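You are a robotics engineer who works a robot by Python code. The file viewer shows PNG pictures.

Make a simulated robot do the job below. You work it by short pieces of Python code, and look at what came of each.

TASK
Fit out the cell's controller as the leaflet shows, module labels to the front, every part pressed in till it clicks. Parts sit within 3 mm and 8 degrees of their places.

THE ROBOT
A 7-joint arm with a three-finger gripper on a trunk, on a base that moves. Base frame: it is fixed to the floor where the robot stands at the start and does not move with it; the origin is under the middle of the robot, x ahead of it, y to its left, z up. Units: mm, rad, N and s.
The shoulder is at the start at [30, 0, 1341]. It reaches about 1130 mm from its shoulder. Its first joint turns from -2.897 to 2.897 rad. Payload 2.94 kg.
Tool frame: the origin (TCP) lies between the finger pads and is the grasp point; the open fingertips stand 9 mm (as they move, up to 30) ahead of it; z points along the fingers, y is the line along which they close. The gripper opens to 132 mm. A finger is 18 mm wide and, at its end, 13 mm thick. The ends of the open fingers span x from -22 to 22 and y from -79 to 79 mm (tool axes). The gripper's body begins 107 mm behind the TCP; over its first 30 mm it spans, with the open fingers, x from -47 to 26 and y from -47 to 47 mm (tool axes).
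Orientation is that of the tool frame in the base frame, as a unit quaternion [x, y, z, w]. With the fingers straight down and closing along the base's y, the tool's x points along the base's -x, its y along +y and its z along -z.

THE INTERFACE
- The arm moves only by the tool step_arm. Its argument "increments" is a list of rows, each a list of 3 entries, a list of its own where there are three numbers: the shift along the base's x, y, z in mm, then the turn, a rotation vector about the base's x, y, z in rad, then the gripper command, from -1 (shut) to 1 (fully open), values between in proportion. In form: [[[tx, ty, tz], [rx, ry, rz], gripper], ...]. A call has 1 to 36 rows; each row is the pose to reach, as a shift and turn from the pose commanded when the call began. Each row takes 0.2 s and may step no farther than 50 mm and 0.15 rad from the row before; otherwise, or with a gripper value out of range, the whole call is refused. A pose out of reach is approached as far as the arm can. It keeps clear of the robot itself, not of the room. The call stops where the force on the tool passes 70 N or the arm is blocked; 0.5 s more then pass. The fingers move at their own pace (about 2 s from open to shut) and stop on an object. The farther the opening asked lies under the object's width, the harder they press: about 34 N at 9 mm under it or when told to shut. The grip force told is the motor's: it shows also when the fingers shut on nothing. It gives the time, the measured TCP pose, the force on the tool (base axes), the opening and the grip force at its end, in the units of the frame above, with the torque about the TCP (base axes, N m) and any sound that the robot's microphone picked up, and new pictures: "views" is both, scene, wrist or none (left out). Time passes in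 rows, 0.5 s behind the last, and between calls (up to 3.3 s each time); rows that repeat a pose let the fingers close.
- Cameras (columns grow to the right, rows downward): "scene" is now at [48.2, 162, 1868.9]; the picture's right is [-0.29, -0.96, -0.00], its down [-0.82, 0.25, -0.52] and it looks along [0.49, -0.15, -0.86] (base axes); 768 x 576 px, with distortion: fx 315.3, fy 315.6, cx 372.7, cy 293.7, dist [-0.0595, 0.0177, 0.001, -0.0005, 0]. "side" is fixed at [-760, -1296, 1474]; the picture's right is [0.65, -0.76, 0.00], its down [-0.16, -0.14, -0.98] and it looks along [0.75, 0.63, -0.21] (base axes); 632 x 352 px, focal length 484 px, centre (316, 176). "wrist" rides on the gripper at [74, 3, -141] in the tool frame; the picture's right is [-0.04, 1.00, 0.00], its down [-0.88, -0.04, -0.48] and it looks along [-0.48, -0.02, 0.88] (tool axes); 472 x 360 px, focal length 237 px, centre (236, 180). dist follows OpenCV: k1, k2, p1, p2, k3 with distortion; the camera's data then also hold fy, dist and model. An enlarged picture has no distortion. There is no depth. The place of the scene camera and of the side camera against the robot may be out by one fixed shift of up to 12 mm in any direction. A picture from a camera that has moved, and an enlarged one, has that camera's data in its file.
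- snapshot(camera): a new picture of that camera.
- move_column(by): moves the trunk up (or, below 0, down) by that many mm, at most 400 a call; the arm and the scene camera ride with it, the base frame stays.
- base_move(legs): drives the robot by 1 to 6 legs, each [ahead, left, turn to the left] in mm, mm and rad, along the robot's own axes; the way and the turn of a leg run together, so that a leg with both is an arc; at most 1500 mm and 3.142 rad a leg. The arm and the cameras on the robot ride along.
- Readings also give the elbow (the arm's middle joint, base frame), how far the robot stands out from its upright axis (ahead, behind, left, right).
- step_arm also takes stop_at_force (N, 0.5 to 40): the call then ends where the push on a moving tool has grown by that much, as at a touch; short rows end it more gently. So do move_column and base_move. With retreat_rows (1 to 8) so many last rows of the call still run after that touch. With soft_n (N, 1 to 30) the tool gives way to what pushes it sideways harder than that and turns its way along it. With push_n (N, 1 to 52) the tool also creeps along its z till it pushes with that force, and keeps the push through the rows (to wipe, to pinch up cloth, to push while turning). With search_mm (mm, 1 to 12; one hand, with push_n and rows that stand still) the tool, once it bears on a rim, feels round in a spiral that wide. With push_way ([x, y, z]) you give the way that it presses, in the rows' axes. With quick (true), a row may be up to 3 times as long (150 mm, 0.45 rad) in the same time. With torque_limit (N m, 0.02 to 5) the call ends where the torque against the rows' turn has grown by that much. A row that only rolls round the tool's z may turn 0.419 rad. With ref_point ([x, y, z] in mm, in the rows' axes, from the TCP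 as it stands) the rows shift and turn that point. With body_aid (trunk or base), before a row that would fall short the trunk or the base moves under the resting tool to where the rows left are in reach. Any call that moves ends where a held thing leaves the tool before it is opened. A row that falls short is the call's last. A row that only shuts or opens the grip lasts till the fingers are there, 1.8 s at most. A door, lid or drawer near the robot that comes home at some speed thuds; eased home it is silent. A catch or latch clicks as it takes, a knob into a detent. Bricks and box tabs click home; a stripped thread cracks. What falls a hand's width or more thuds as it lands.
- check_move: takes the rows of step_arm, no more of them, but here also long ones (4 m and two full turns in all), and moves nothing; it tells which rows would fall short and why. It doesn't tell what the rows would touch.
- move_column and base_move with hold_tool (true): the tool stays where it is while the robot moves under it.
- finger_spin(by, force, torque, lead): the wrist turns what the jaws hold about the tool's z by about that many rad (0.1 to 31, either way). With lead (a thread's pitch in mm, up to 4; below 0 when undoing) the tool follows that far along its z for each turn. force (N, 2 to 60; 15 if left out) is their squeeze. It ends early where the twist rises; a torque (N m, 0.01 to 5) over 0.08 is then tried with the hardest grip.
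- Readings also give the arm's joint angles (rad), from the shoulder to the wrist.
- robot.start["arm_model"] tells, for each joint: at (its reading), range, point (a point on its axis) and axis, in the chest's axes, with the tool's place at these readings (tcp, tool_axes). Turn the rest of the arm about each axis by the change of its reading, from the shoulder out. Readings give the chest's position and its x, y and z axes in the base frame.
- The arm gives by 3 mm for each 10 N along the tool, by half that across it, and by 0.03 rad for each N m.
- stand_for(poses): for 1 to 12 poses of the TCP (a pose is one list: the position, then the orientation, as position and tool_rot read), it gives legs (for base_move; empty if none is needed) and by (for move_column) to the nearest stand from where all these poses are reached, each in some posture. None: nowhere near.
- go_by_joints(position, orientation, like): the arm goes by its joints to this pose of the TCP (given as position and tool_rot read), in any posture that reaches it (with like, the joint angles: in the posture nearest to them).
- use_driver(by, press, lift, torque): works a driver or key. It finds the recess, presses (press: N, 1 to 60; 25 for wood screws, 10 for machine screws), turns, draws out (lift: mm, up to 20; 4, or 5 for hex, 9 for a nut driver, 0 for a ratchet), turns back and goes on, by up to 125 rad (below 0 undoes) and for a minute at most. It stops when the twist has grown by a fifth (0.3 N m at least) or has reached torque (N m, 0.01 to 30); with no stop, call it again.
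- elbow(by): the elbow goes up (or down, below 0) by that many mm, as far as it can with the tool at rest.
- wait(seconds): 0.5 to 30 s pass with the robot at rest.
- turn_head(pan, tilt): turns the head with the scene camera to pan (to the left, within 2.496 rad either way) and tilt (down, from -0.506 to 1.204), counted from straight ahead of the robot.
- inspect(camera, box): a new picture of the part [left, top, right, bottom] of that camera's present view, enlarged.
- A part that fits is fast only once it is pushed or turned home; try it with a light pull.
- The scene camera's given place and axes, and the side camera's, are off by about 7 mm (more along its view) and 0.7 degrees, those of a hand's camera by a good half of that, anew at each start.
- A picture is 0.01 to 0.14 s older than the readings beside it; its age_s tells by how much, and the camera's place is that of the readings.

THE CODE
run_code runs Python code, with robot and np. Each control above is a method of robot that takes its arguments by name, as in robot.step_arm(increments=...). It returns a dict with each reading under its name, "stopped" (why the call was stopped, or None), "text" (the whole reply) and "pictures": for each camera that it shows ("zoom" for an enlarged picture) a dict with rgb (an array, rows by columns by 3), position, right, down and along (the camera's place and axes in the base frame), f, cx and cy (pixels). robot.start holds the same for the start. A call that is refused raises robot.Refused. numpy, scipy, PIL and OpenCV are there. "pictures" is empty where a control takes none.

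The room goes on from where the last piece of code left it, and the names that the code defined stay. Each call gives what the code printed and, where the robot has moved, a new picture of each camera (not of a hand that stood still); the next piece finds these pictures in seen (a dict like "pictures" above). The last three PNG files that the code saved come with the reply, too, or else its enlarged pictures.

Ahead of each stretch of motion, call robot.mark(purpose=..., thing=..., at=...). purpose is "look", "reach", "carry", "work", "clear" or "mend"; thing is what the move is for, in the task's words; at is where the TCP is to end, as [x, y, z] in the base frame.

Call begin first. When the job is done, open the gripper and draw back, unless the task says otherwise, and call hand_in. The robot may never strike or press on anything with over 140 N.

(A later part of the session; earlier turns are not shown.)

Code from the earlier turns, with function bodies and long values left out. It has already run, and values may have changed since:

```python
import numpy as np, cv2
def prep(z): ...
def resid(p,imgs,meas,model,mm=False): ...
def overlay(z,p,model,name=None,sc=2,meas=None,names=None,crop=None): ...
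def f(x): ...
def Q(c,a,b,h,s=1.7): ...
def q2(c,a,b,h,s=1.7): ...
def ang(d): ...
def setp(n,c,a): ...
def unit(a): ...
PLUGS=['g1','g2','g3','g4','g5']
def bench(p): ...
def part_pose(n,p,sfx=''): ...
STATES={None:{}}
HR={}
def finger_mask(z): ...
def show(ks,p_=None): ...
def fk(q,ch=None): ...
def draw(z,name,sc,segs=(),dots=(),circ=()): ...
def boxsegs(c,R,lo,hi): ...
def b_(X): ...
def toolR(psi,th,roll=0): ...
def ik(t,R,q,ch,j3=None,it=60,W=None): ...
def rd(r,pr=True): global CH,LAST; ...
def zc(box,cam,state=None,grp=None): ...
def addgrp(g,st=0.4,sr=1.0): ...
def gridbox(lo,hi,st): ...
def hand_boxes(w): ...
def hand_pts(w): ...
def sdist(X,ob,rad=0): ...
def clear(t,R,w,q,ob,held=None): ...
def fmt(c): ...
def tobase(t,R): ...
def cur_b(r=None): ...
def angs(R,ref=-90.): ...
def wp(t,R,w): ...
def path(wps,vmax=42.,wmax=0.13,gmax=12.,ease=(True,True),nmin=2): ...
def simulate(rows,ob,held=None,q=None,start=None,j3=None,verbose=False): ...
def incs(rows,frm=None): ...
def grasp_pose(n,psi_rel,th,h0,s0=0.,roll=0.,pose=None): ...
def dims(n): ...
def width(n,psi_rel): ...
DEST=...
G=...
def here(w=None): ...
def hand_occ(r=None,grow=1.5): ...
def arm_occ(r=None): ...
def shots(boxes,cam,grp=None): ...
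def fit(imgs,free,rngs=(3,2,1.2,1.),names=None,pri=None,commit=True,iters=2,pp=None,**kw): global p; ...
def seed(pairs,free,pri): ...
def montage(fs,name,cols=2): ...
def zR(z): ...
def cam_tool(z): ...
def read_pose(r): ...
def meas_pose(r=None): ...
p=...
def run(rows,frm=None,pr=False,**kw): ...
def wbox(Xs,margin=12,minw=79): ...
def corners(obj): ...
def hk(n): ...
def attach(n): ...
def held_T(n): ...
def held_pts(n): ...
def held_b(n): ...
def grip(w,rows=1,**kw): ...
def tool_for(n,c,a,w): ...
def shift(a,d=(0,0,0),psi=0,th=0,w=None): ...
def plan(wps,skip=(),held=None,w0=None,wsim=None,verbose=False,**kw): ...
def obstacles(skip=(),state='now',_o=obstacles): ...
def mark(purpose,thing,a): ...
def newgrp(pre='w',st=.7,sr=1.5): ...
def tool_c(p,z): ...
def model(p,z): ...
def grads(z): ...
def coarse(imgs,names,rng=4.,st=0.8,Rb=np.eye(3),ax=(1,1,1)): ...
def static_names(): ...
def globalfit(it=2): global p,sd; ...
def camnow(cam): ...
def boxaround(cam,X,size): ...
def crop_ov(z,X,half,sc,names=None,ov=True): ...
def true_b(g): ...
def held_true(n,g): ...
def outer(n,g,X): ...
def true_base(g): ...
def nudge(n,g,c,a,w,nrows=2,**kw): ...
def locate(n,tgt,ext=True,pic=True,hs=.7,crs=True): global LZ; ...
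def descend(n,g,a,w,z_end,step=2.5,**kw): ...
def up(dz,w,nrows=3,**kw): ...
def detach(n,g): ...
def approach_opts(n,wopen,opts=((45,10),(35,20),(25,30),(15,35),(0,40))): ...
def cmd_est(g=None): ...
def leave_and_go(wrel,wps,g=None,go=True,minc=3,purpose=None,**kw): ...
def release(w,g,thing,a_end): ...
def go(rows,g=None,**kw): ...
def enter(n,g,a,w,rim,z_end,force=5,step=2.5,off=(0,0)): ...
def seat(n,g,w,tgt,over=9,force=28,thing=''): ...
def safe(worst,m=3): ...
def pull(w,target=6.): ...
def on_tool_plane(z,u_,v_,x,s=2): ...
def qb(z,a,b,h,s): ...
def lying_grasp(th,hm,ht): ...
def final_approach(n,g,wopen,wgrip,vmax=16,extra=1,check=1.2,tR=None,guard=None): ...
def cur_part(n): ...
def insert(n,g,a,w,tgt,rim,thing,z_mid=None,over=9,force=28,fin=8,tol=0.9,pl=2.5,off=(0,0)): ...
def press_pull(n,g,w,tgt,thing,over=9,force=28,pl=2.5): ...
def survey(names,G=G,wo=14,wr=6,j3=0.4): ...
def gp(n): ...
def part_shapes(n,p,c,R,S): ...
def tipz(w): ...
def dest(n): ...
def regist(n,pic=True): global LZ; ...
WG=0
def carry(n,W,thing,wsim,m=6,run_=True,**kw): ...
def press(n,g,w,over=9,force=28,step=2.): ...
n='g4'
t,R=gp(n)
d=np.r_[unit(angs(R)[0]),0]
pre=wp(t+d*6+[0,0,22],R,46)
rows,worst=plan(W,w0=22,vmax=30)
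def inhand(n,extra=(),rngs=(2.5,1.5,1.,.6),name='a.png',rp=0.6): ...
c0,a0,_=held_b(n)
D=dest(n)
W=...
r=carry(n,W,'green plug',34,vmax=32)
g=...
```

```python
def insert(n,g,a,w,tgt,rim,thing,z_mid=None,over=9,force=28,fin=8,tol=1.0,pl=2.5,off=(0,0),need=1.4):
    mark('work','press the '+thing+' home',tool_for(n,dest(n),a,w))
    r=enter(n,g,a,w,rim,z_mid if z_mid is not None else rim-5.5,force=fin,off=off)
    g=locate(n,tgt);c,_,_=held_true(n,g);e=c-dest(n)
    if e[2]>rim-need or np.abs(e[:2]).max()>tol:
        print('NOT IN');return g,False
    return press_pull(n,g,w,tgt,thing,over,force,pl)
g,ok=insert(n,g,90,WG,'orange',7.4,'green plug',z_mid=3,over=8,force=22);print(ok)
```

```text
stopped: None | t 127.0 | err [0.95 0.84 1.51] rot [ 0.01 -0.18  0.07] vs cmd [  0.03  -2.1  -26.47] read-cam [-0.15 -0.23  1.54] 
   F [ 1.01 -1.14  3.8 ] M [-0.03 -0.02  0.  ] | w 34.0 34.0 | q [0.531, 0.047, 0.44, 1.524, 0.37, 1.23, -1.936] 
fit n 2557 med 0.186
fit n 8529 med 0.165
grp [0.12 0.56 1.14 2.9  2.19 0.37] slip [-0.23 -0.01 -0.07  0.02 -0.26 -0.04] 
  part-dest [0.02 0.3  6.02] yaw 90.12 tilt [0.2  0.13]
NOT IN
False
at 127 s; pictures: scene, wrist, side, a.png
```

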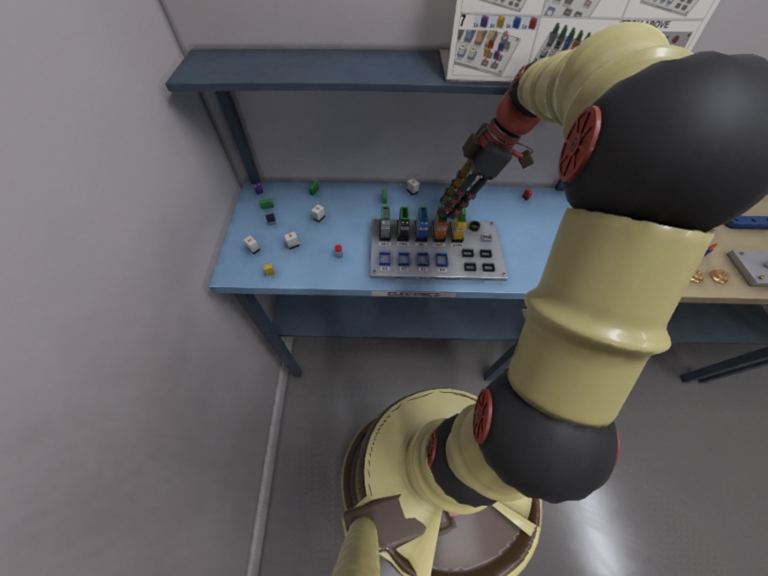

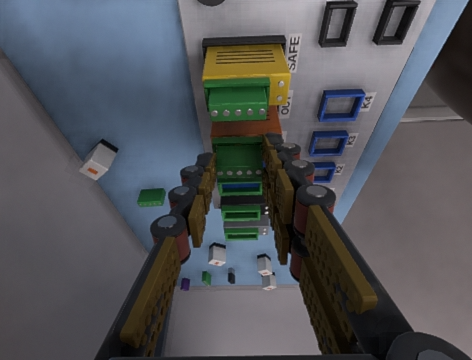

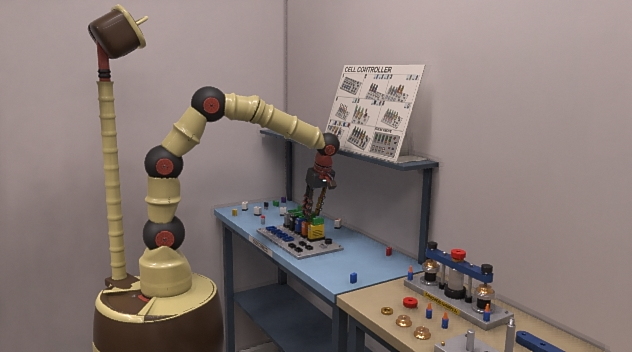

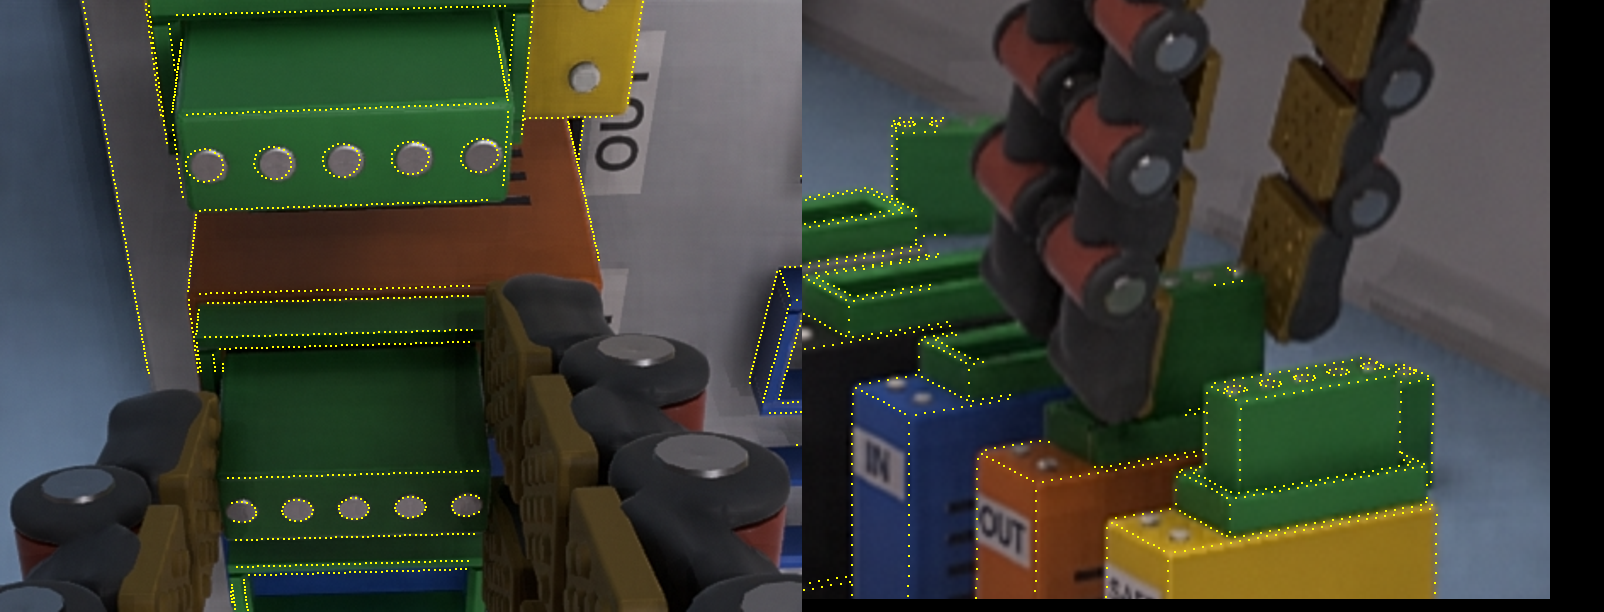

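```python
g,ok=press_pull(n,g,WG,'orange','green plug',over=8,force=22);print(ok)
```

```text
press -12.4 [-0. -0.] None t 128.8 moved -7.0 F [ 1.44 -4.05 17.5 ] M [-0.19  0.16  0.04] w 34.0 34.1 HEARD snap
fit n 2600 med 0.204
fit n 8697 med 0.178
grp [-0.29  0.31 -1.16  3.06  1.34  1.07] slip [-0.09  0.01  0.04  0.01 -0.26 -0.01] 
  part-dest [-0.01  0.52  0.15] yaw 90.15 tilt [0.62 0.02]
up 10.5 None t 129.6 moved 0.2 F [ 1.38 -2.92 -4.2 ] M [-0.04 -0.13  0.01] w 34.0 34.0 
fit n 2581 med 0.202
fit n 8744 med 0.172
grp [-0.56 -0.29  0.28  2.59  1.69  0.2 ] slip [-0.08 -0.    0.03 -0.   -0.25  0.01] 
  part-dest [-0.08  0.49  0.22] yaw 90.16 tilt [0.57 0.4 ]
True
at 130 s; pictures: scene, wrist, side, a.png
```

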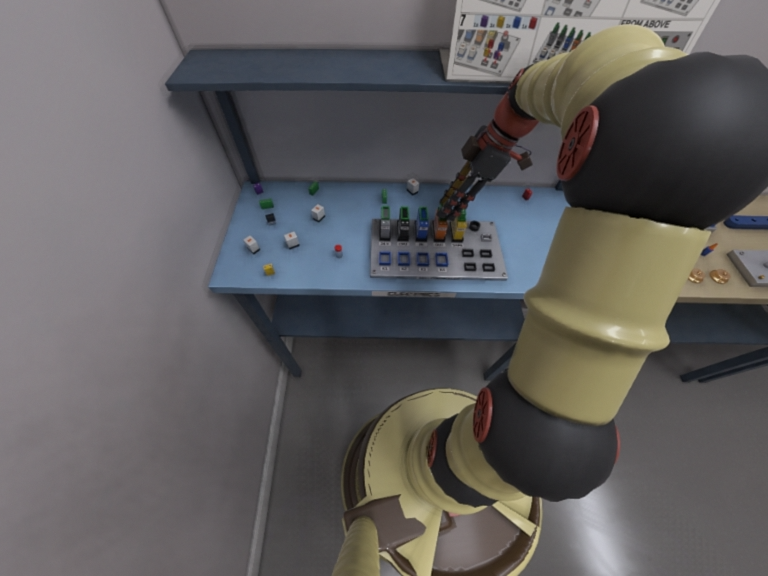

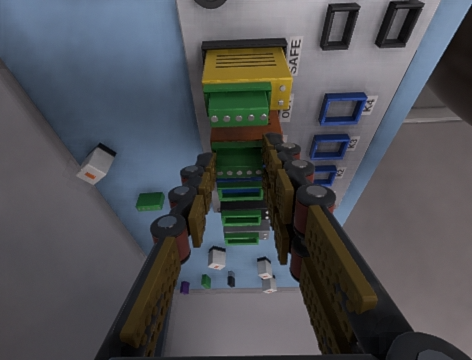

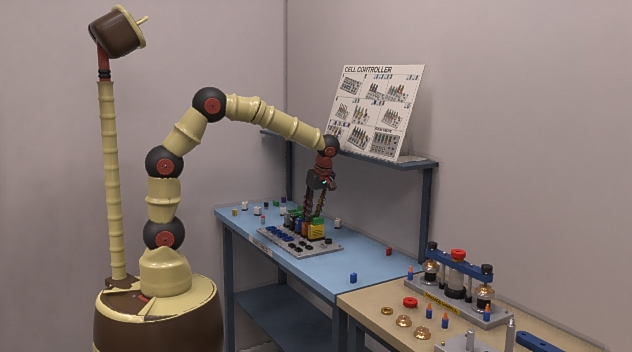

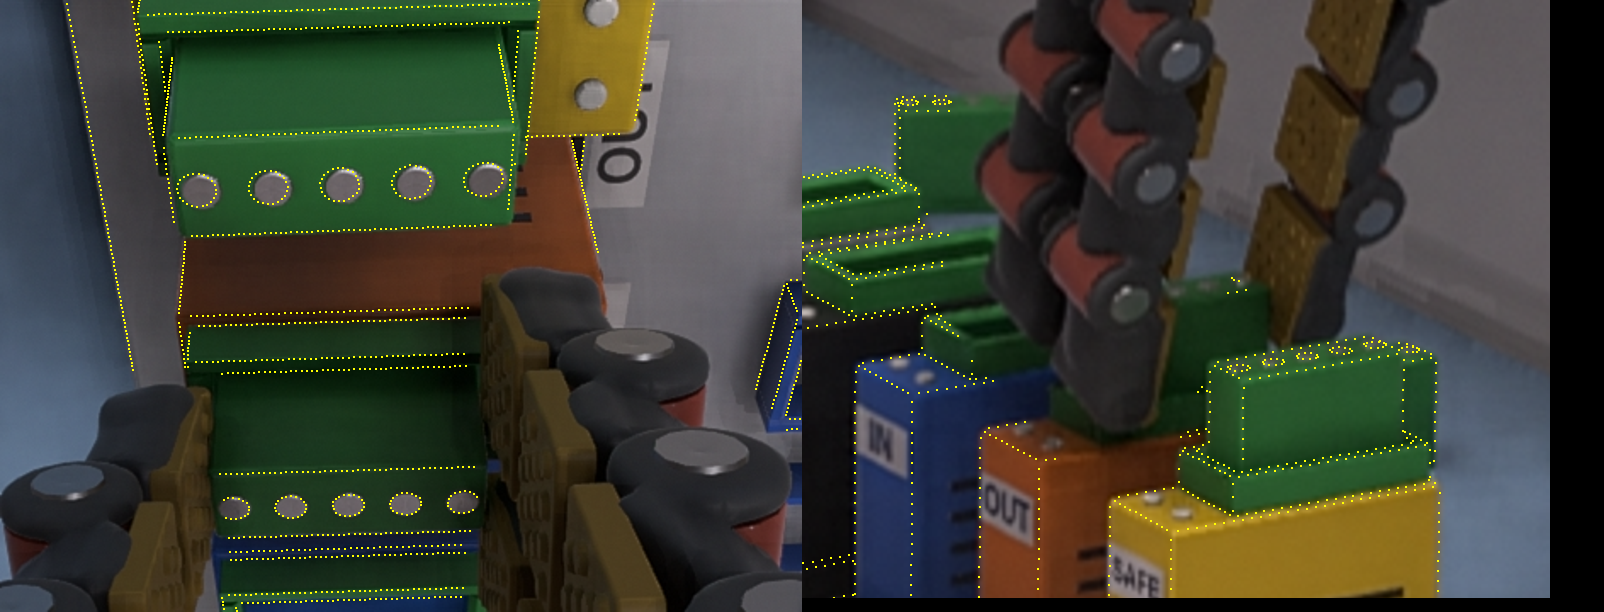

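```python
def detach(n,g):
    c,a,tl=held_true(n,g);c=(c+2*dest(n))/3;p.update({n+'F_u':c[0],n+'F_v':c[1],n+'F_z':c[2],n+'F_a':a,n+'F_p':0.,n+'F_q':0.});STATES['now'][n]='F'
def goto(W,wrel,thing_old,thing,tR,m=2,**kw):
    rows,worst=plan(W,w0=wrel,**kw);safe(worst,m)
    w2=simulate(rows[2:-1],obstacles())[0];print('mid',fmt(w2));safe(w2,5)
    assert min(worst[k][0] for k in('wrist','arm','body','cam'))>8,worst
    release(wrel,None,thing_old,W[0])
    rows=path([here(wrel)]+[np.r_[x[:3],(x[3]+270)%360-270,x[4:]] for x in W],**kw)
    mark('reach',thing,wp(*tR,0));return go(rows)
detach(n,g)
n='g3';survey([n])
t,R=gp(n);d=np.r_[unit(angs(R)[0]),0];pre=wp(t+d*12+[0,0,22],R,26)
a0=here(44)
W=[shift(a0,[3,-2,28]),np.r_[-60,72,137,-58,20,0,34],np.r_[-122,130,100,-85,23,0,26],pre]
r=goto(W,44,'green plug','green plug',(t,R),vmax=34)
g=regist(n)
zs=final_approach(n,g,26,WG,vmax=12)
```

```text
g3 (180, 23, 15.5, 6, 90) pick -86 [ 0.1   0.16  0.4   1.63 -0.11  0.56  0.23]  tip 6.1 tip:6(table) fing:26(table) body:56(grey_h) cam:50(grey_h) wrist:21(shelf) arm:40(shelf)
g3 (180, 23, 15.5, 6, 90) put  -90 [ 0.24 -0.21  0.4   1.93 -0.05  0.63  0.11]  tip 2.0 tip:2(blue_h) fing:18(g4)
17 rows tip:4(g4@0) fing:13(g5@0) body:23(shelf@1) cam:56(shelf@1) wrist:13(shelf@0) arm:49(shelf@0) | q end [ 0.1   0.07  0.48  1.59 -0.1   0.61  0.23] max dq 0.23 minJ6 0.61
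mid tip:9(g4@2) fing:27(grey_h@11) body:23(shelf@0) wrist:24(shelf@13) arm:54(shelf@13)
grip None 130.9 w 44.0 0.1 F [-0.03 -0.22  0.1 ] M [0.   0.   0.05] 
stopped: None | t 135.3 | err [1.05 0.36 1.65] rot [ 0.01 -0.36  0.02] vs cmd [  0.35  -2.06 -38.41] read-cam [-0.29  0.1  -2.21] 
   F [ 0.1   0.66 -0.4 ] M [0.   0.   0.02] | w 26.5 0.1 | q [0.093, 0.054, 0.485, 1.595, -0.115, 0.611, 0.237] 
fit n 153 med 0.069
fit n 1557 med 0.095
grp [-0.47  1.   -0.66 -0.25  0.67 -0.7 ] part moved [ 0.04 -0.03  0.02]
final 4 tip:6(table@3) fing:12(g3@3) body:56(grey_h@3) cam:50(grey_h@3) wrist:21(shelf@2) arm:41(shelf@3)
stopped: None | t 137.7 | err [-0.58  1.12 -0.2 ] rot [-0.13  0.16 -0.07] vs cmd [ -0.9   -1.76 -39.34] read-cam [ 1.29  0.71 -0.86] 
   F [0.41 0.35 0.6 ] M [ 0.02 -0.02  0.04] | w 11.8 33.4 | q [0.099, 0.099, 0.499, 1.571, -0.105, 0.574, 0.227] {'mean force': [-0.1, -0.5, -0.16]}
fit n 97 med 0.066
in hand [ 2.   -0.09 44.72 -0.04  0.18 -0.01] change [-0.41  0.14  0.83 -0.04  0.18 -0.01] sd [0.58 0.2  1.06 0.53 0.46 0.36] 
   bench (array([-131.9 ,  175.84,    1.  ]), np.float64(93.8252986413834), array([0.02, 0.18]))
at 138 s; pictures: scene, wrist, side, a.png
```

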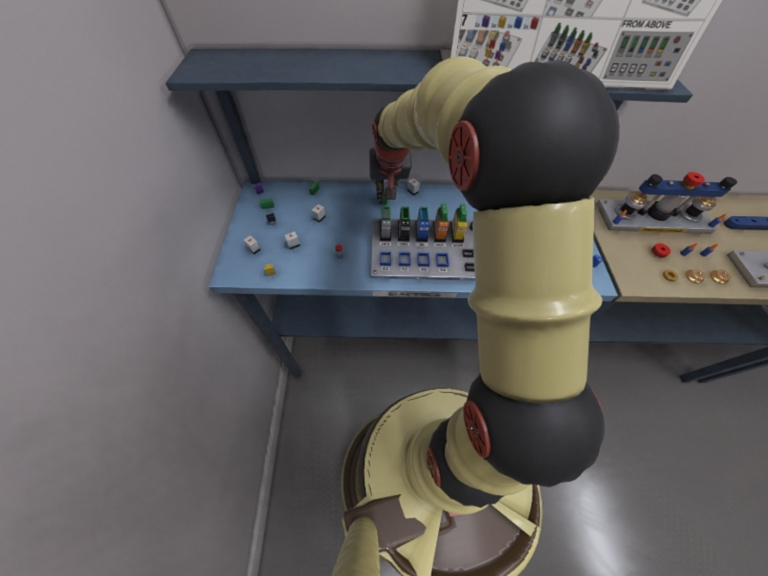

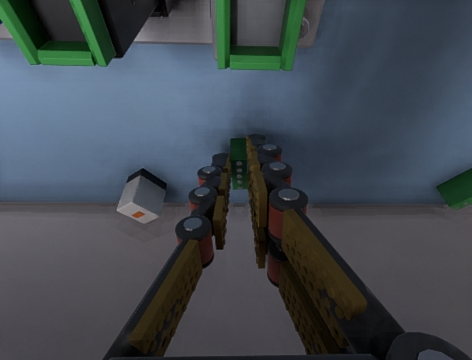

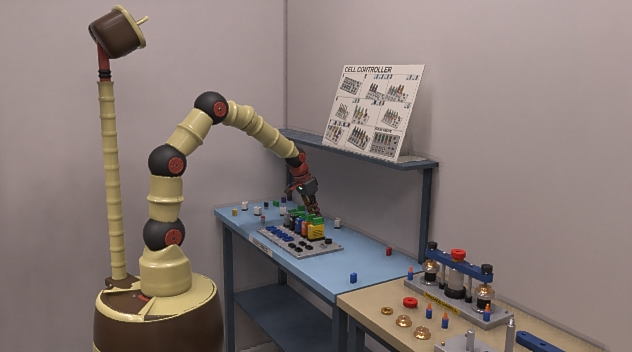

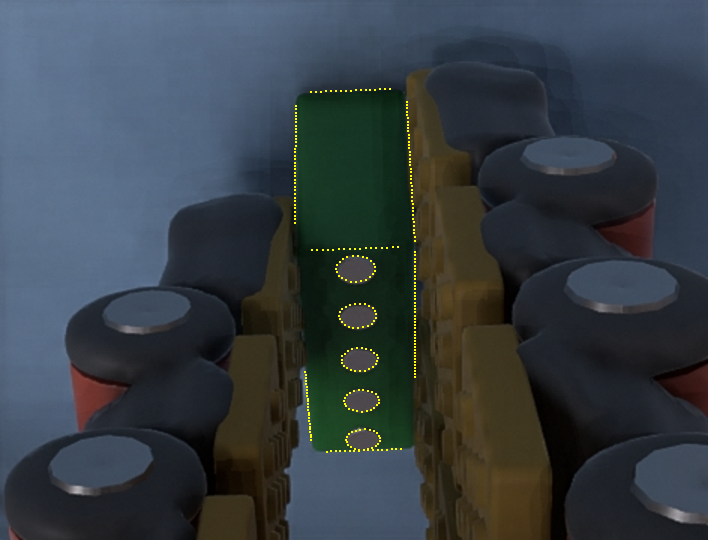

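```python
def inhand2(n,ext=True):
    """part still stands on the bench: register hand and part together"""
    c,a,_=held_b(n);box=wbox(corners(n))
    p.update({n+'T_u':c[0],n+'T_v':c[1],n+'T_z':0.,n+'T_a':a,n+'T_p':0.,n+'T_q':0.});STATES['now'][n]='T'
    g,gks=newgrp();zs=shots([box,[0,0,260,198],[212,0,472,198],[0,150,260,348],[212,150,472,348]],'wrist',g)
    for z in zs: z['tg']=g
    for s in zs[0]['occ']: s['grow']=0.
    others=[k for k in static_names() if k!=n]
    d=coarse(zs[1:],others,rng=3.2)
    for i in range(3): p[f'{g}_t{i}']-=d[i]
    pri={k:(0,1.5 if '_t' in k else 1.5) for k in gks}
    fit(zs[1:],gks,rngs=(1.5,1.),names=others,pri=pri)
    o,B=bench(p);d=B.T@coarse(zs[:1],[n],rng=3.2,st=.4,Rb=B,ax=(1,1,0));p[n+'T_u']+=d[0];p[n+'T_v']+=d[1]
    kk=[n+'T_'+s for s in 'uva']
    fit(zs,gks+kk,rngs=(1.,.7),names=others+[n],pri={**pri,**{k:(p[k],2.) for k in kk}})
    old=held_T(n)[0];t,R=true_base(g);c,Rp=part_pose(n,p,'T');HR[n]=R.T@Rp;p.update(zip(hk(n),np.r_[R.T@(c-t),0,0,0]));STATES['now'][n]='_hand'
    print('grp',np.array([p[k] for k in gks]),'in hand',held_T(n)[0],'was',old,'moved on bench',np.array([p[k] for k in kk])-[p[n+'_u'],p[n+'_v'],p[n+'_a']])
    overlay(zs[0],p,model,'a.png',1.5)
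    return g
def carry(n,W,thing,wsim,g=None,m=6,run_=True,**kw):
    rows,worst=plan(W,held=held_pts(n),w0=WG,wsim=wsim,**kw)
    w2=simulate([np.r_[x[:6],wsim] for x in rows[2:-2]],obstacles(),held_pts(n))[0];print('mid',fmt(w2));safe(w2,m)
    assert min(worst[k][0] for k in('wrist','arm','body','cam'))>7,worst
    if run_:
        mark('carry',thing,W[-1]);return go(rows,g)
g=inhand2(n)
c0,a0,_=held_true(n,g);D=dest(n)
W=[tool_for(n,c0+[2,-8,28],a0,WG),tool_for(n,[-90,128,88],92,WG),tool_for(n,D+[-6,18,32],90,WG),tool_for(n,D+[0,0,13],90,WG)]
r=carry(n,W,'green plug',12,g,vmax=32)
if not r['stopped']: g=locate(n,'blue',hs=.4)
```

```text
fit n 555 med 0.088
fit n 925 med 0.087
grp [-0.16 -0.32 -0.02 -1.6   0.75  0.78] in hand [ 1.31 -0.06 46.02] was [ 2.   -0.09 44.72] moved on bench [-0.05 -0.02 -0.13]
10 rows tip:10(table@0) fing:26(g4@9) body:25(shelf@4) cam:53(grey_h@0) wrist:15(shelf@1) arm:39(shelf@0) held:3(table@0) | q end [ 0.25 -0.26  0.47  1.86 -0.03  0.67  0.09] max dq 0.06 minJ6 0.59
mid tip:27(black_h@4) fing:42(grey_h@2) body:25(shelf@2) wrist:24(shelf@0) arm:56(shelf@0) held:23(blue_h@4)
stopped: None | t 140.1 | err [-0.27  0.64 -0.34] rot [0.11 0.01 0.21] vs cmd [ -0.73  -1.2  -39.74] read-cam [-0.51 -0.51 -0.26] 
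   F [-0.76 -0.57 -0.5 ] M [ 0.01 -0.01  0.  ] | w 11.8 34.2 | q [0.236, -0.267, 0.473, 1.861, -0.047, 0.674, 0.105] 
fit n 4829 med 0.156
fit n 9874 med 0.166
grp [-0.22  0.82  0.04 -2.11  1.42  0.86] slip [ 0.55 -0.21  0.32  0.01  0.51 -0.18] 
  part-dest [-0.6  -0.22 12.12] yaw 90.42 tilt [-0.22  0.44]
at 140 s; pictures: scene, wrist, side, a.png
```

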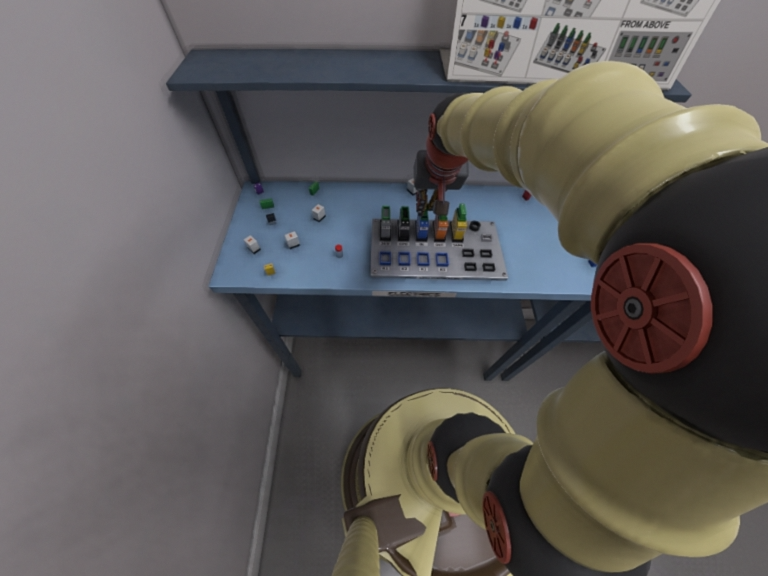

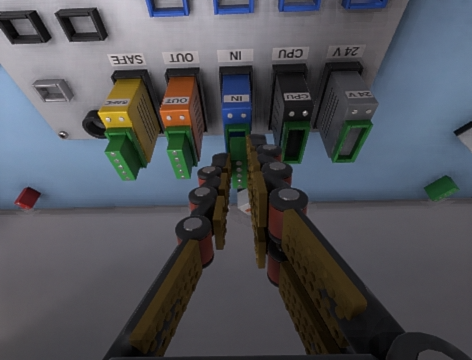

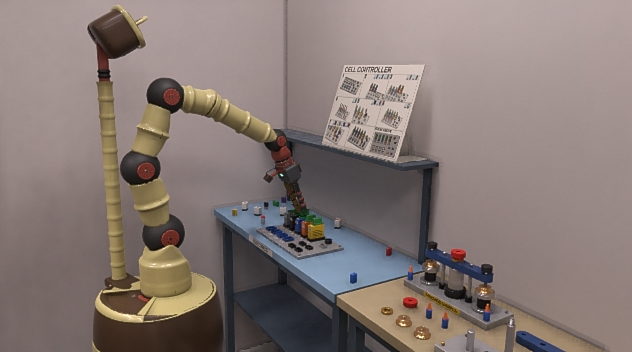

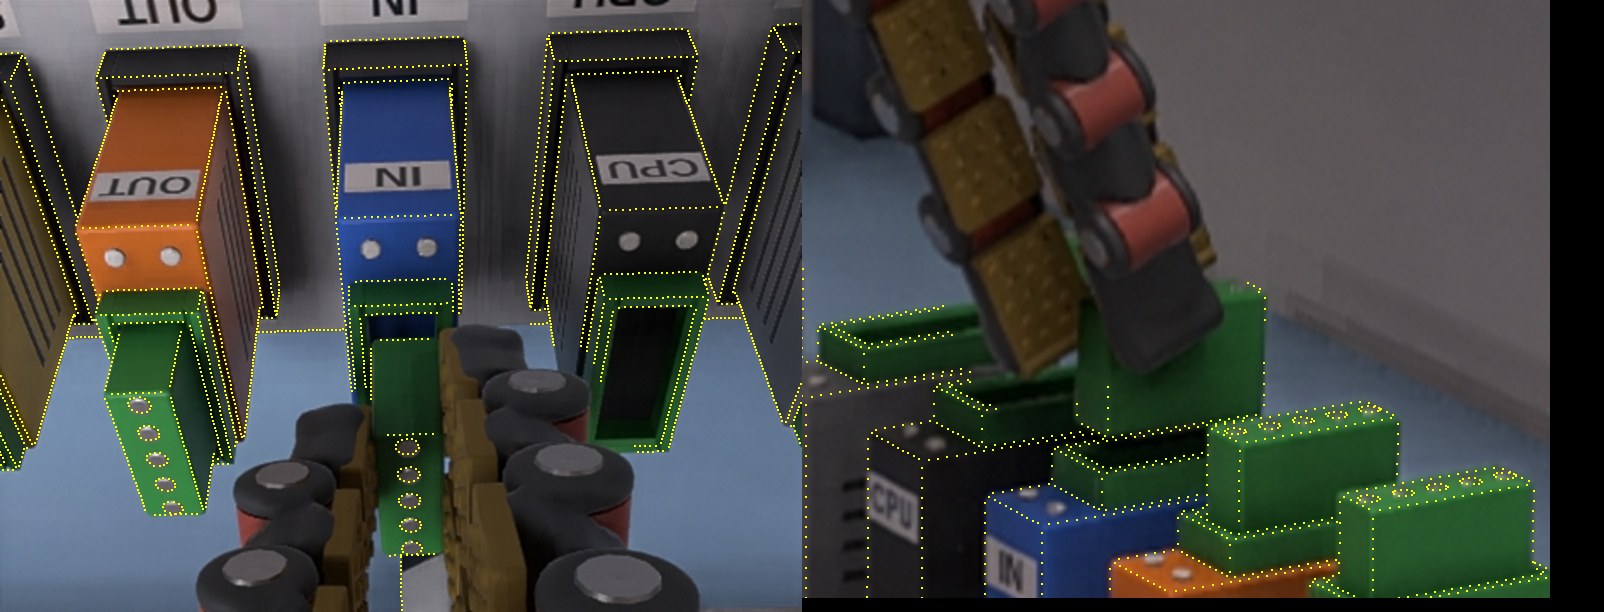

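```python
g,ok=insert(n,g,90,WG,'blue',7.4,'green plug',z_mid=3,over=8,force=22,need=0.9);print(ok)
```

```text
stopped: None | t 141.4 | err [0.27 0.2  3.42] rot [ 0.26 -0.1  -0.06] vs cmd [ -1.04  -1.53 -36.36] read-cam [-0.39  1.44 -0.99] 
   F [-1.19  2.66  3.4 ] M [0.17 0.02 0.01] | w 11.8 34.1 | q [0.236, -0.271, 0.483, 1.873, -0.054, 0.644, 0.119] 
fit n 4612 med 0.158
fit n 9877 med 0.167
grp [ 0.21 -0.07 -0.32 -1.77  0.37 -0.13] slip [ 0.08 -0.02  0.15  0.15  0.75 -0.12] 
  part-dest [0.65 0.64 6.04] yaw 89.98 tilt [-0.38  0.48]
press -12.6 [-0.65 -0.64] None t 143.0 moved -5.7 F [-1.07  1.02 16.5 ] M [0.33 0.   0.05] w 11.8 33.8 HEARD snap
fit n 4414 med 0.154
fit n 9746 med 0.164
grp [ 0.08 -0.53 -0.75 -1.15  2.08 -0.22] slip [ 0.12 -0.03 -0.    0.08  0.44  0.06] 
  part-dest [ 0.35  0.57 -0.18] yaw 89.88 tilt [-0.4   0.17]
up 10.5 None t 143.8 moved 0.3 F [-1.05  5.76 -1.8 ] M [ 0.31 -0.01 -0.01] w 11.8 33.7 
fit n 4415 med 0.154
fit n 9851 med 0.165
grp [-0.37  1.19 -0.06 -0.55 -0.44 -1.19] slip [ 0.06 -0.05  0.02  0.09  0.22 -0.03] 
  part-dest [ 0.35  0.45 -0.13] yaw 89.89 tilt [-0.5   0.91]
True
at 144 s; pictures: scene, wrist, side, a.png
```

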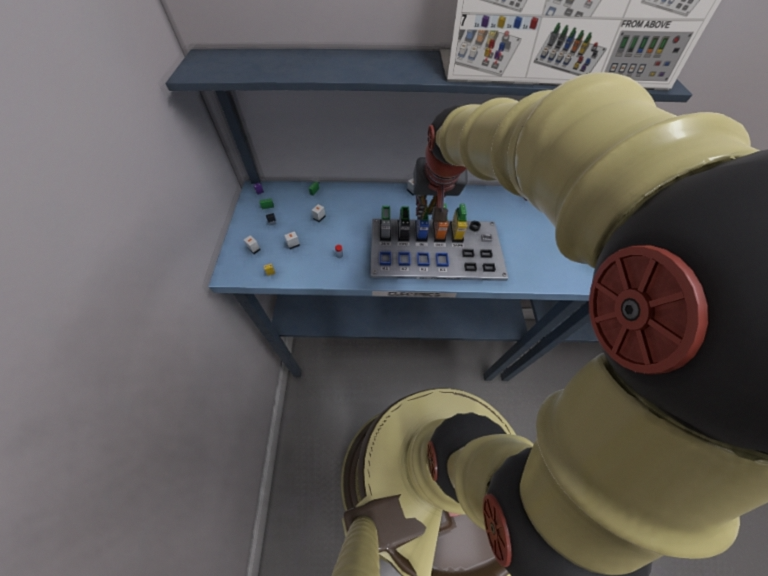

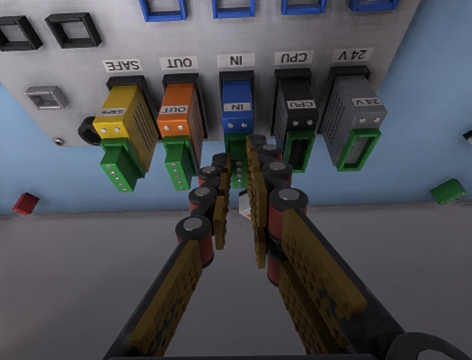

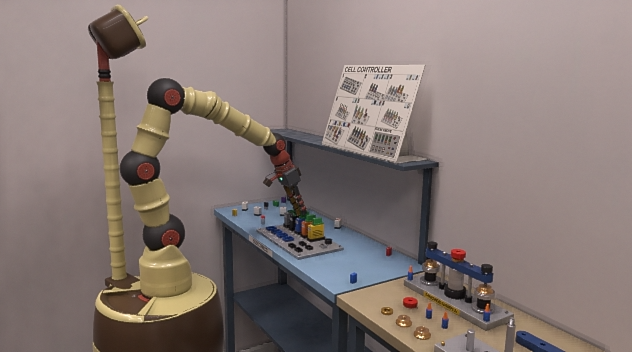

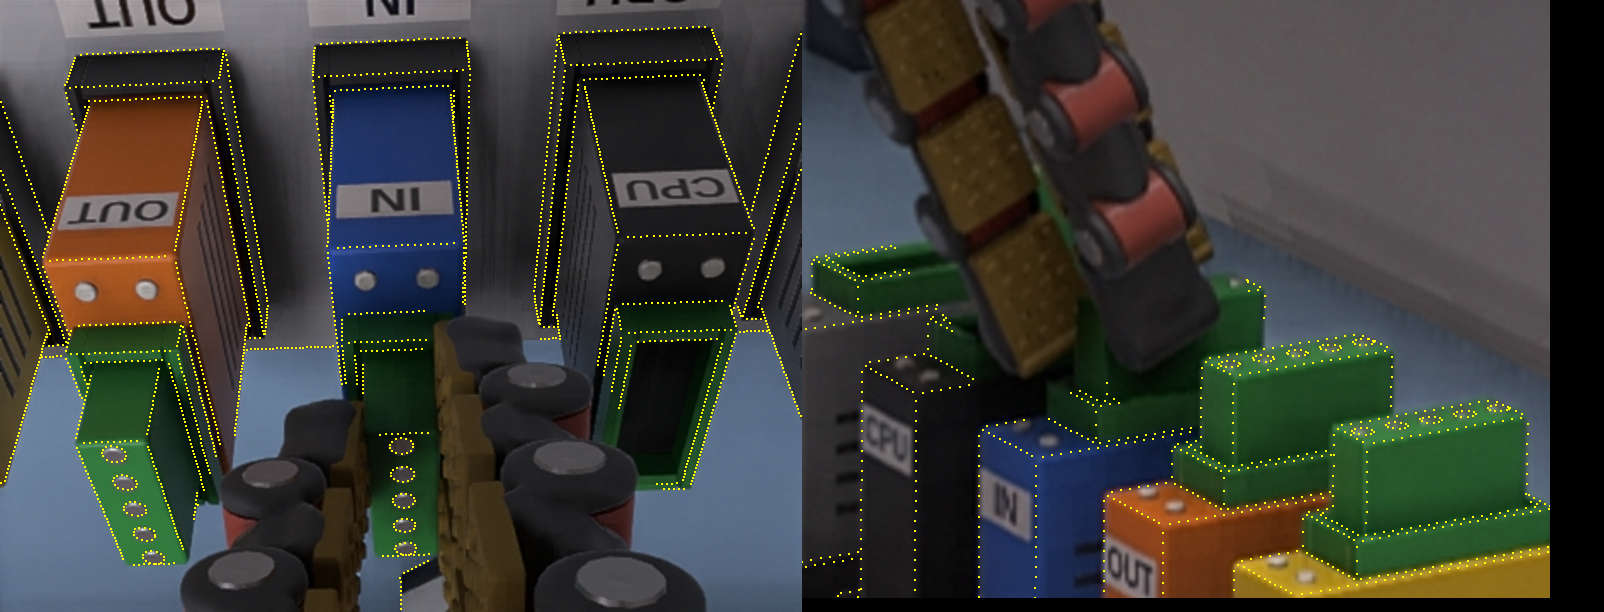

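```python
detach(n,g)
n='g2';G[n]=(180,28,15.8,7,90);survey([n])
t,R=gp(n);d=np.r_[unit(angs(R)[0]),0];pre=wp(t+d*14+[0,0,20],R,26)
a0=here(22)
W=[shift(a0,[0,-4,28]),np.r_[-150,75,128,-98,25,0,26],np.r_[-320,150,92,-114,28,0,26],pre]
r=goto(W,22,'green plug','green plug',(t,R),vmax=40)
g=regist(n)
zs=final_approach(n,g,26,WG,vmax=12)
g=inhand2(n)
```

```text
g2 (180, 28, 15.8, 7, 90) pick -116 [-0.3   0.44  0.4   1.19 -0.53  0.93  1.35]  tip 4.7 tip:5(table) fing:24(table) wrist:17(shelf) arm:28(shelf)
g2 (180, 28, 15.8, 7, 90) put  -90 [ 0.12 -0.24  0.4   1.98 -0.18  0.52  0.33]  tip 1.1 tip:1(black_h) fing:18(g3)
13 rows tip:4(blue_h@0) fing:13(g3@0) body:43(shelf@7) wrist:12(shelf@12) arm:33(shelf@12) | q end [-0.31  0.4   0.42  1.18 -0.53  0.96  1.34] max dq 0.17 minJ6 0.65
mid tip:12(g3@0) fing:31(g3@0) body:43(shelf@5) wrist:13(shelf@9) arm:36(shelf@9)
grip None 145.8 w 22.0 0.1 F [0.45 0.88 0.4 ] M [-0.04 -0.    0.01] 
stopped: None | t 149.0 | err [-0.7   0.08  4.09] rot [-0.68  0.23 -0.24] vs cmd [ -1.41  -1.28 -50.65] read-cam [-0.38 -2.   -1.32] 
   F [ 0.09 -0.6  -1.7 ] M [-0.    0.01 -0.02] | w 24.8 0.1 | q [-0.318, 0.394, 0.414, 1.183, -0.513, 0.977, 1.34] 
fit n 152 med 0.087
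fit n 1090 med 0.117
grp [-1.1   0.63 -0.75 -0.3   0.08 -1.13] part moved [-0.06 -0.05  0.03]
final 5 tip:5(table@4) fing:12(g2@4) wrist:8(shelf@0) arm:27(shelf@2)
stopped: None | t 151.5 | err [-0.22 -0.49 -2.01] rot [-0.18  0.05  0.06] vs cmd [ -1.72  -3.09 -53.39] read-cam [-0.24  2.38  0.68] 
   F [ 0.44  0.25 -0.6 ] M [ 0.02 -0.02 -0.03] | w 12.2 33.9 | q [-0.3, 0.419, 0.433, 1.18, -0.538, 0.929, 1.351] {'mean force': [-0.05, -0.19, -0.08]}
fit n 95 med 0.093
in hand [ 0.85  0.01 45.86 -0.06  0.12  0.01] change [-0.19 -0.04 -0.1  -0.06  0.12  0.01] sd [0.61 0.2  1.1  0.54 0.45 0.36] 
   bench (array([-334.58,  204.08,   -0.63]), np.float64(64.44601245725151), array([0.1 , 0.08]))
fit n 393 med 0.129
fit n 742 med 0.102
grp [ 0.55 -0.01  0.69 -1.24 -0.27 -1.73] in hand [ 0.68 -0.04 46.2 ] was [ 0.85  0.01 45.86] moved on bench [-0.02 -0.16 -0.23]
at 152 s; pictures: scene, wrist, side, a.png
```

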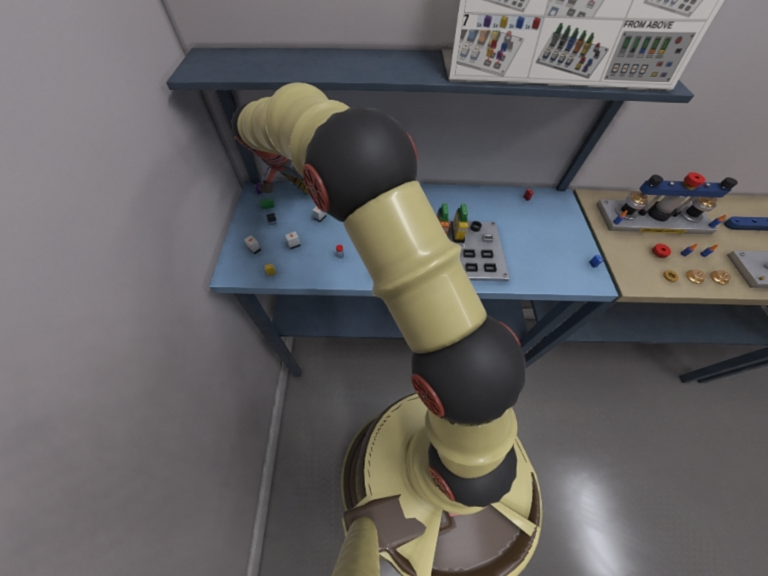

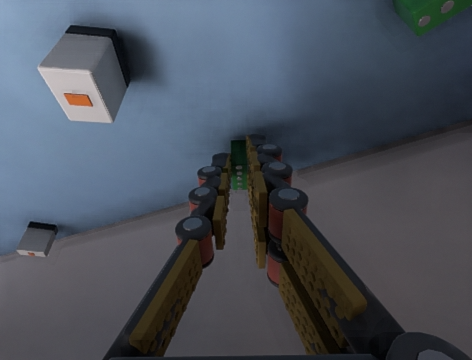

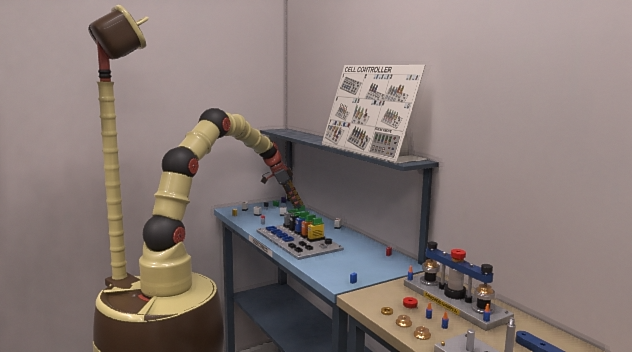

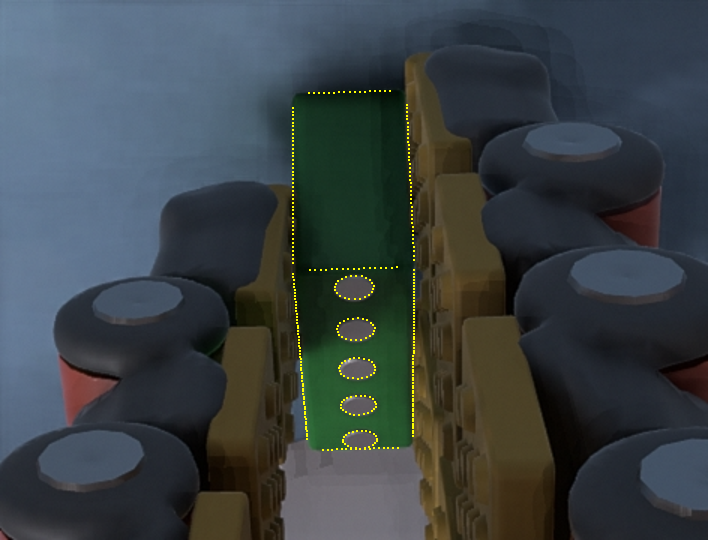

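```python
a=tool_for(n,dest(n),90,12);print('seated clearance',clear(a[:3],toolR(*a[3:6]),12,None,obstacles())['tip'])
c0,a0,_=held_true(n,g);D=dest(n)
W=[tool_for(n,c0+[0,-16,20],a0,WG),tool_for(n,[-270,128,70],72,WG),tool_for(n,[-150,78,104],86,WG),tool_for(n,D+[-8,3,30],90,WG),tool_for(n,D+[0,0,13],90,WG)]
r=carry(n,W,'green plug',12,g,vmax=36)
if not r['stopped']: g=locate(n,'black',hs=.4)
```

```text
seated clearance (np.float64(0.7007699377870473), 'black_h')
13 rows tip:7(table@0) fing:25(g3@12) body:49(shelf@5) wrist:15(shelf@1) arm:29(shelf@0) held:2(table@0) | q end [ 0.13 -0.31  0.49  1.91 -0.15  0.57  0.3 ] max dq 0.16 minJ6 0.57
mid tip:26(r3@1) fing:38(r3@0) body:49(shelf@3) wrist:31(shelf@0) arm:58(shelf@0) held:24(black_h@8)
stopped: None | t 154.6 | err [ 0.78 -1.51 -1.69] rot [-0.16  0.01 -0.02] vs cmd [ -0.8   -4.12 -54.25] read-cam [0.04 0.86 0.81] 
   F [ 0.35 -0.1   0.2 ] M [-0.04 -0.   -0.02] | w 12.2 33.8 | q [0.115, -0.311, 0.497, 1.909, -0.169, 0.576, 0.316] 
fit n 4385 med 0.158
fit n 8997 med 0.165
grp [ 0.74  0.03  0.96 -0.59  0.32  0.62] slip [ 0.11 -0.16  0.04  0.04 -0.04 -0.12] 
  part-dest [ 0.67 -1.03 12.12] yaw 90.1 tilt [-0.11  0.13]
at 155 s; pictures: scene, wrist, side, a.png
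```

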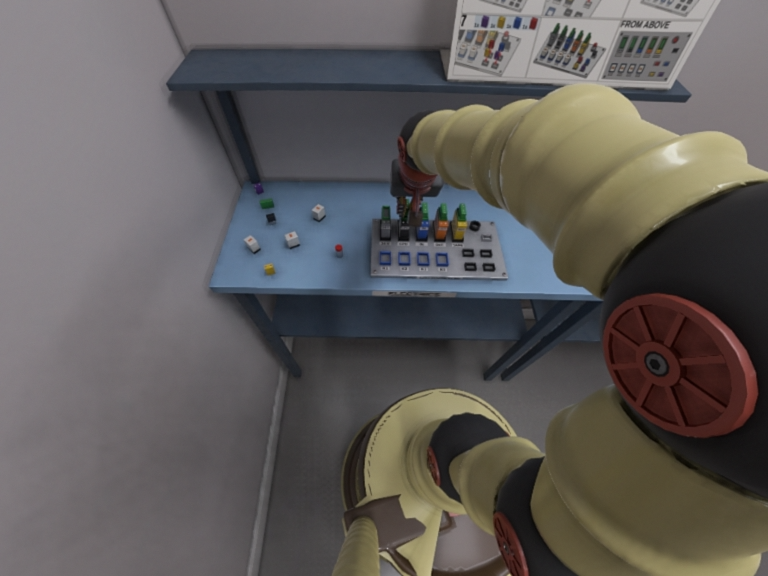

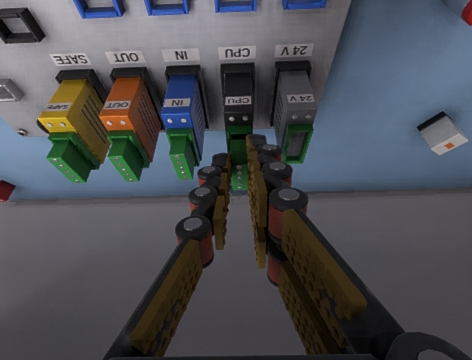

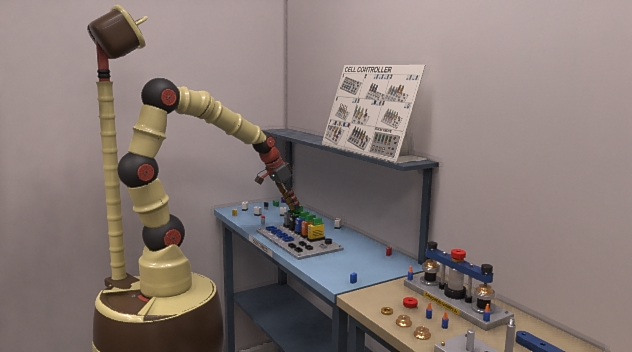

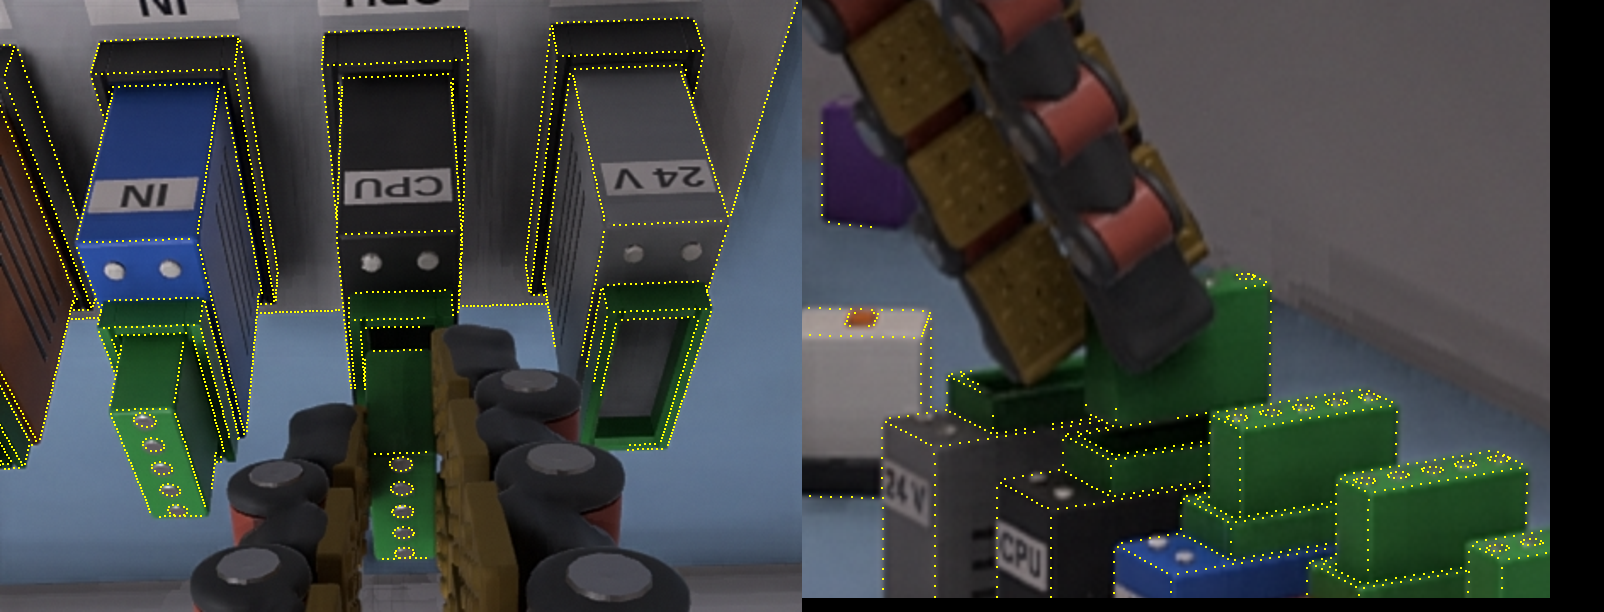

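```python
def dest(n):
    d=DEST[n]
    if n in PLUGS:
        o,B=bench(p);c,R=part_pose(d,p,'F');return (c+R@[p['hX'],0,p['mH']]-o)@B+[0,0.4,0]
    return np.array([p[d+'_u'],p[d+'_v'],12.])
g,ok=insert(n,g,90,WG,'black',7.4,'green plug',z_mid=3,over=8,force=22,need=0.9,pl=3);print(ok)
```

```text
stopped: None | t 155.8 | err [-0.29  1.67  1.98] rot [0.35 0.35 0.15] vs cmd [ -1.37  -1.77 -51.32] read-cam [ 0.39 -0.89 -0.45] 
   F [ 1.1  -1.43  2.7 ] M [0.01 0.   0.  ] | w 12.2 33.6 | q [0.119, -0.309, 0.506, 1.915, -0.162, 0.548, 0.312] 
fit n 4204 med 0.167
fit n 8740 med 0.168
grp [-1.58  0.28  0.87 -0.51 -0.62 -0.64] slip [ 0.04 -0.12 -0.12  0.23  0.12 -0.2 ] 
  part-dest [-0.11  0.33  6.18] yaw 90.18 tilt [ 0.04 -0.27]
press -13.0 [ 0. -0.] None t 157.4 moved -5.6 F [ 0.96 -5.79 14.1 ] M [ 0.06 -0.02 -0.03] w 12.2 33.8 HEARD snap
fit n 4000 med 0.175
fit n 8596 med 0.173
grp [-0.08  0.65  0.55 -1.29  0.77 -2.3 ] slip [-0.02 -0.    0.02  0.13  0.07 -0.  ] 
  part-dest [-0.33  0.42  0.18] yaw 90.06 tilt [-0.07 -0.66]
up 11 None t 158.3 moved 1.1 F [-1.33 -1.39 -4.1 ] M [-0.16  0.05  0.04] w 12.2 34.2 
fit n 4041 med 0.164
fit n 8581 med 0.169
grp [-0.75  0.32 -0.48 -1.24  0.02 -0.16] slip [ 0.06 -0.04 -0.08  0.08  0.05 -0.01] 
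  part-dest [0.12 0.27 0.35] yaw 90.14 tilt [-0.1   0.37]
True
at 158 s; pictures: scene, wrist, side, a.png
```

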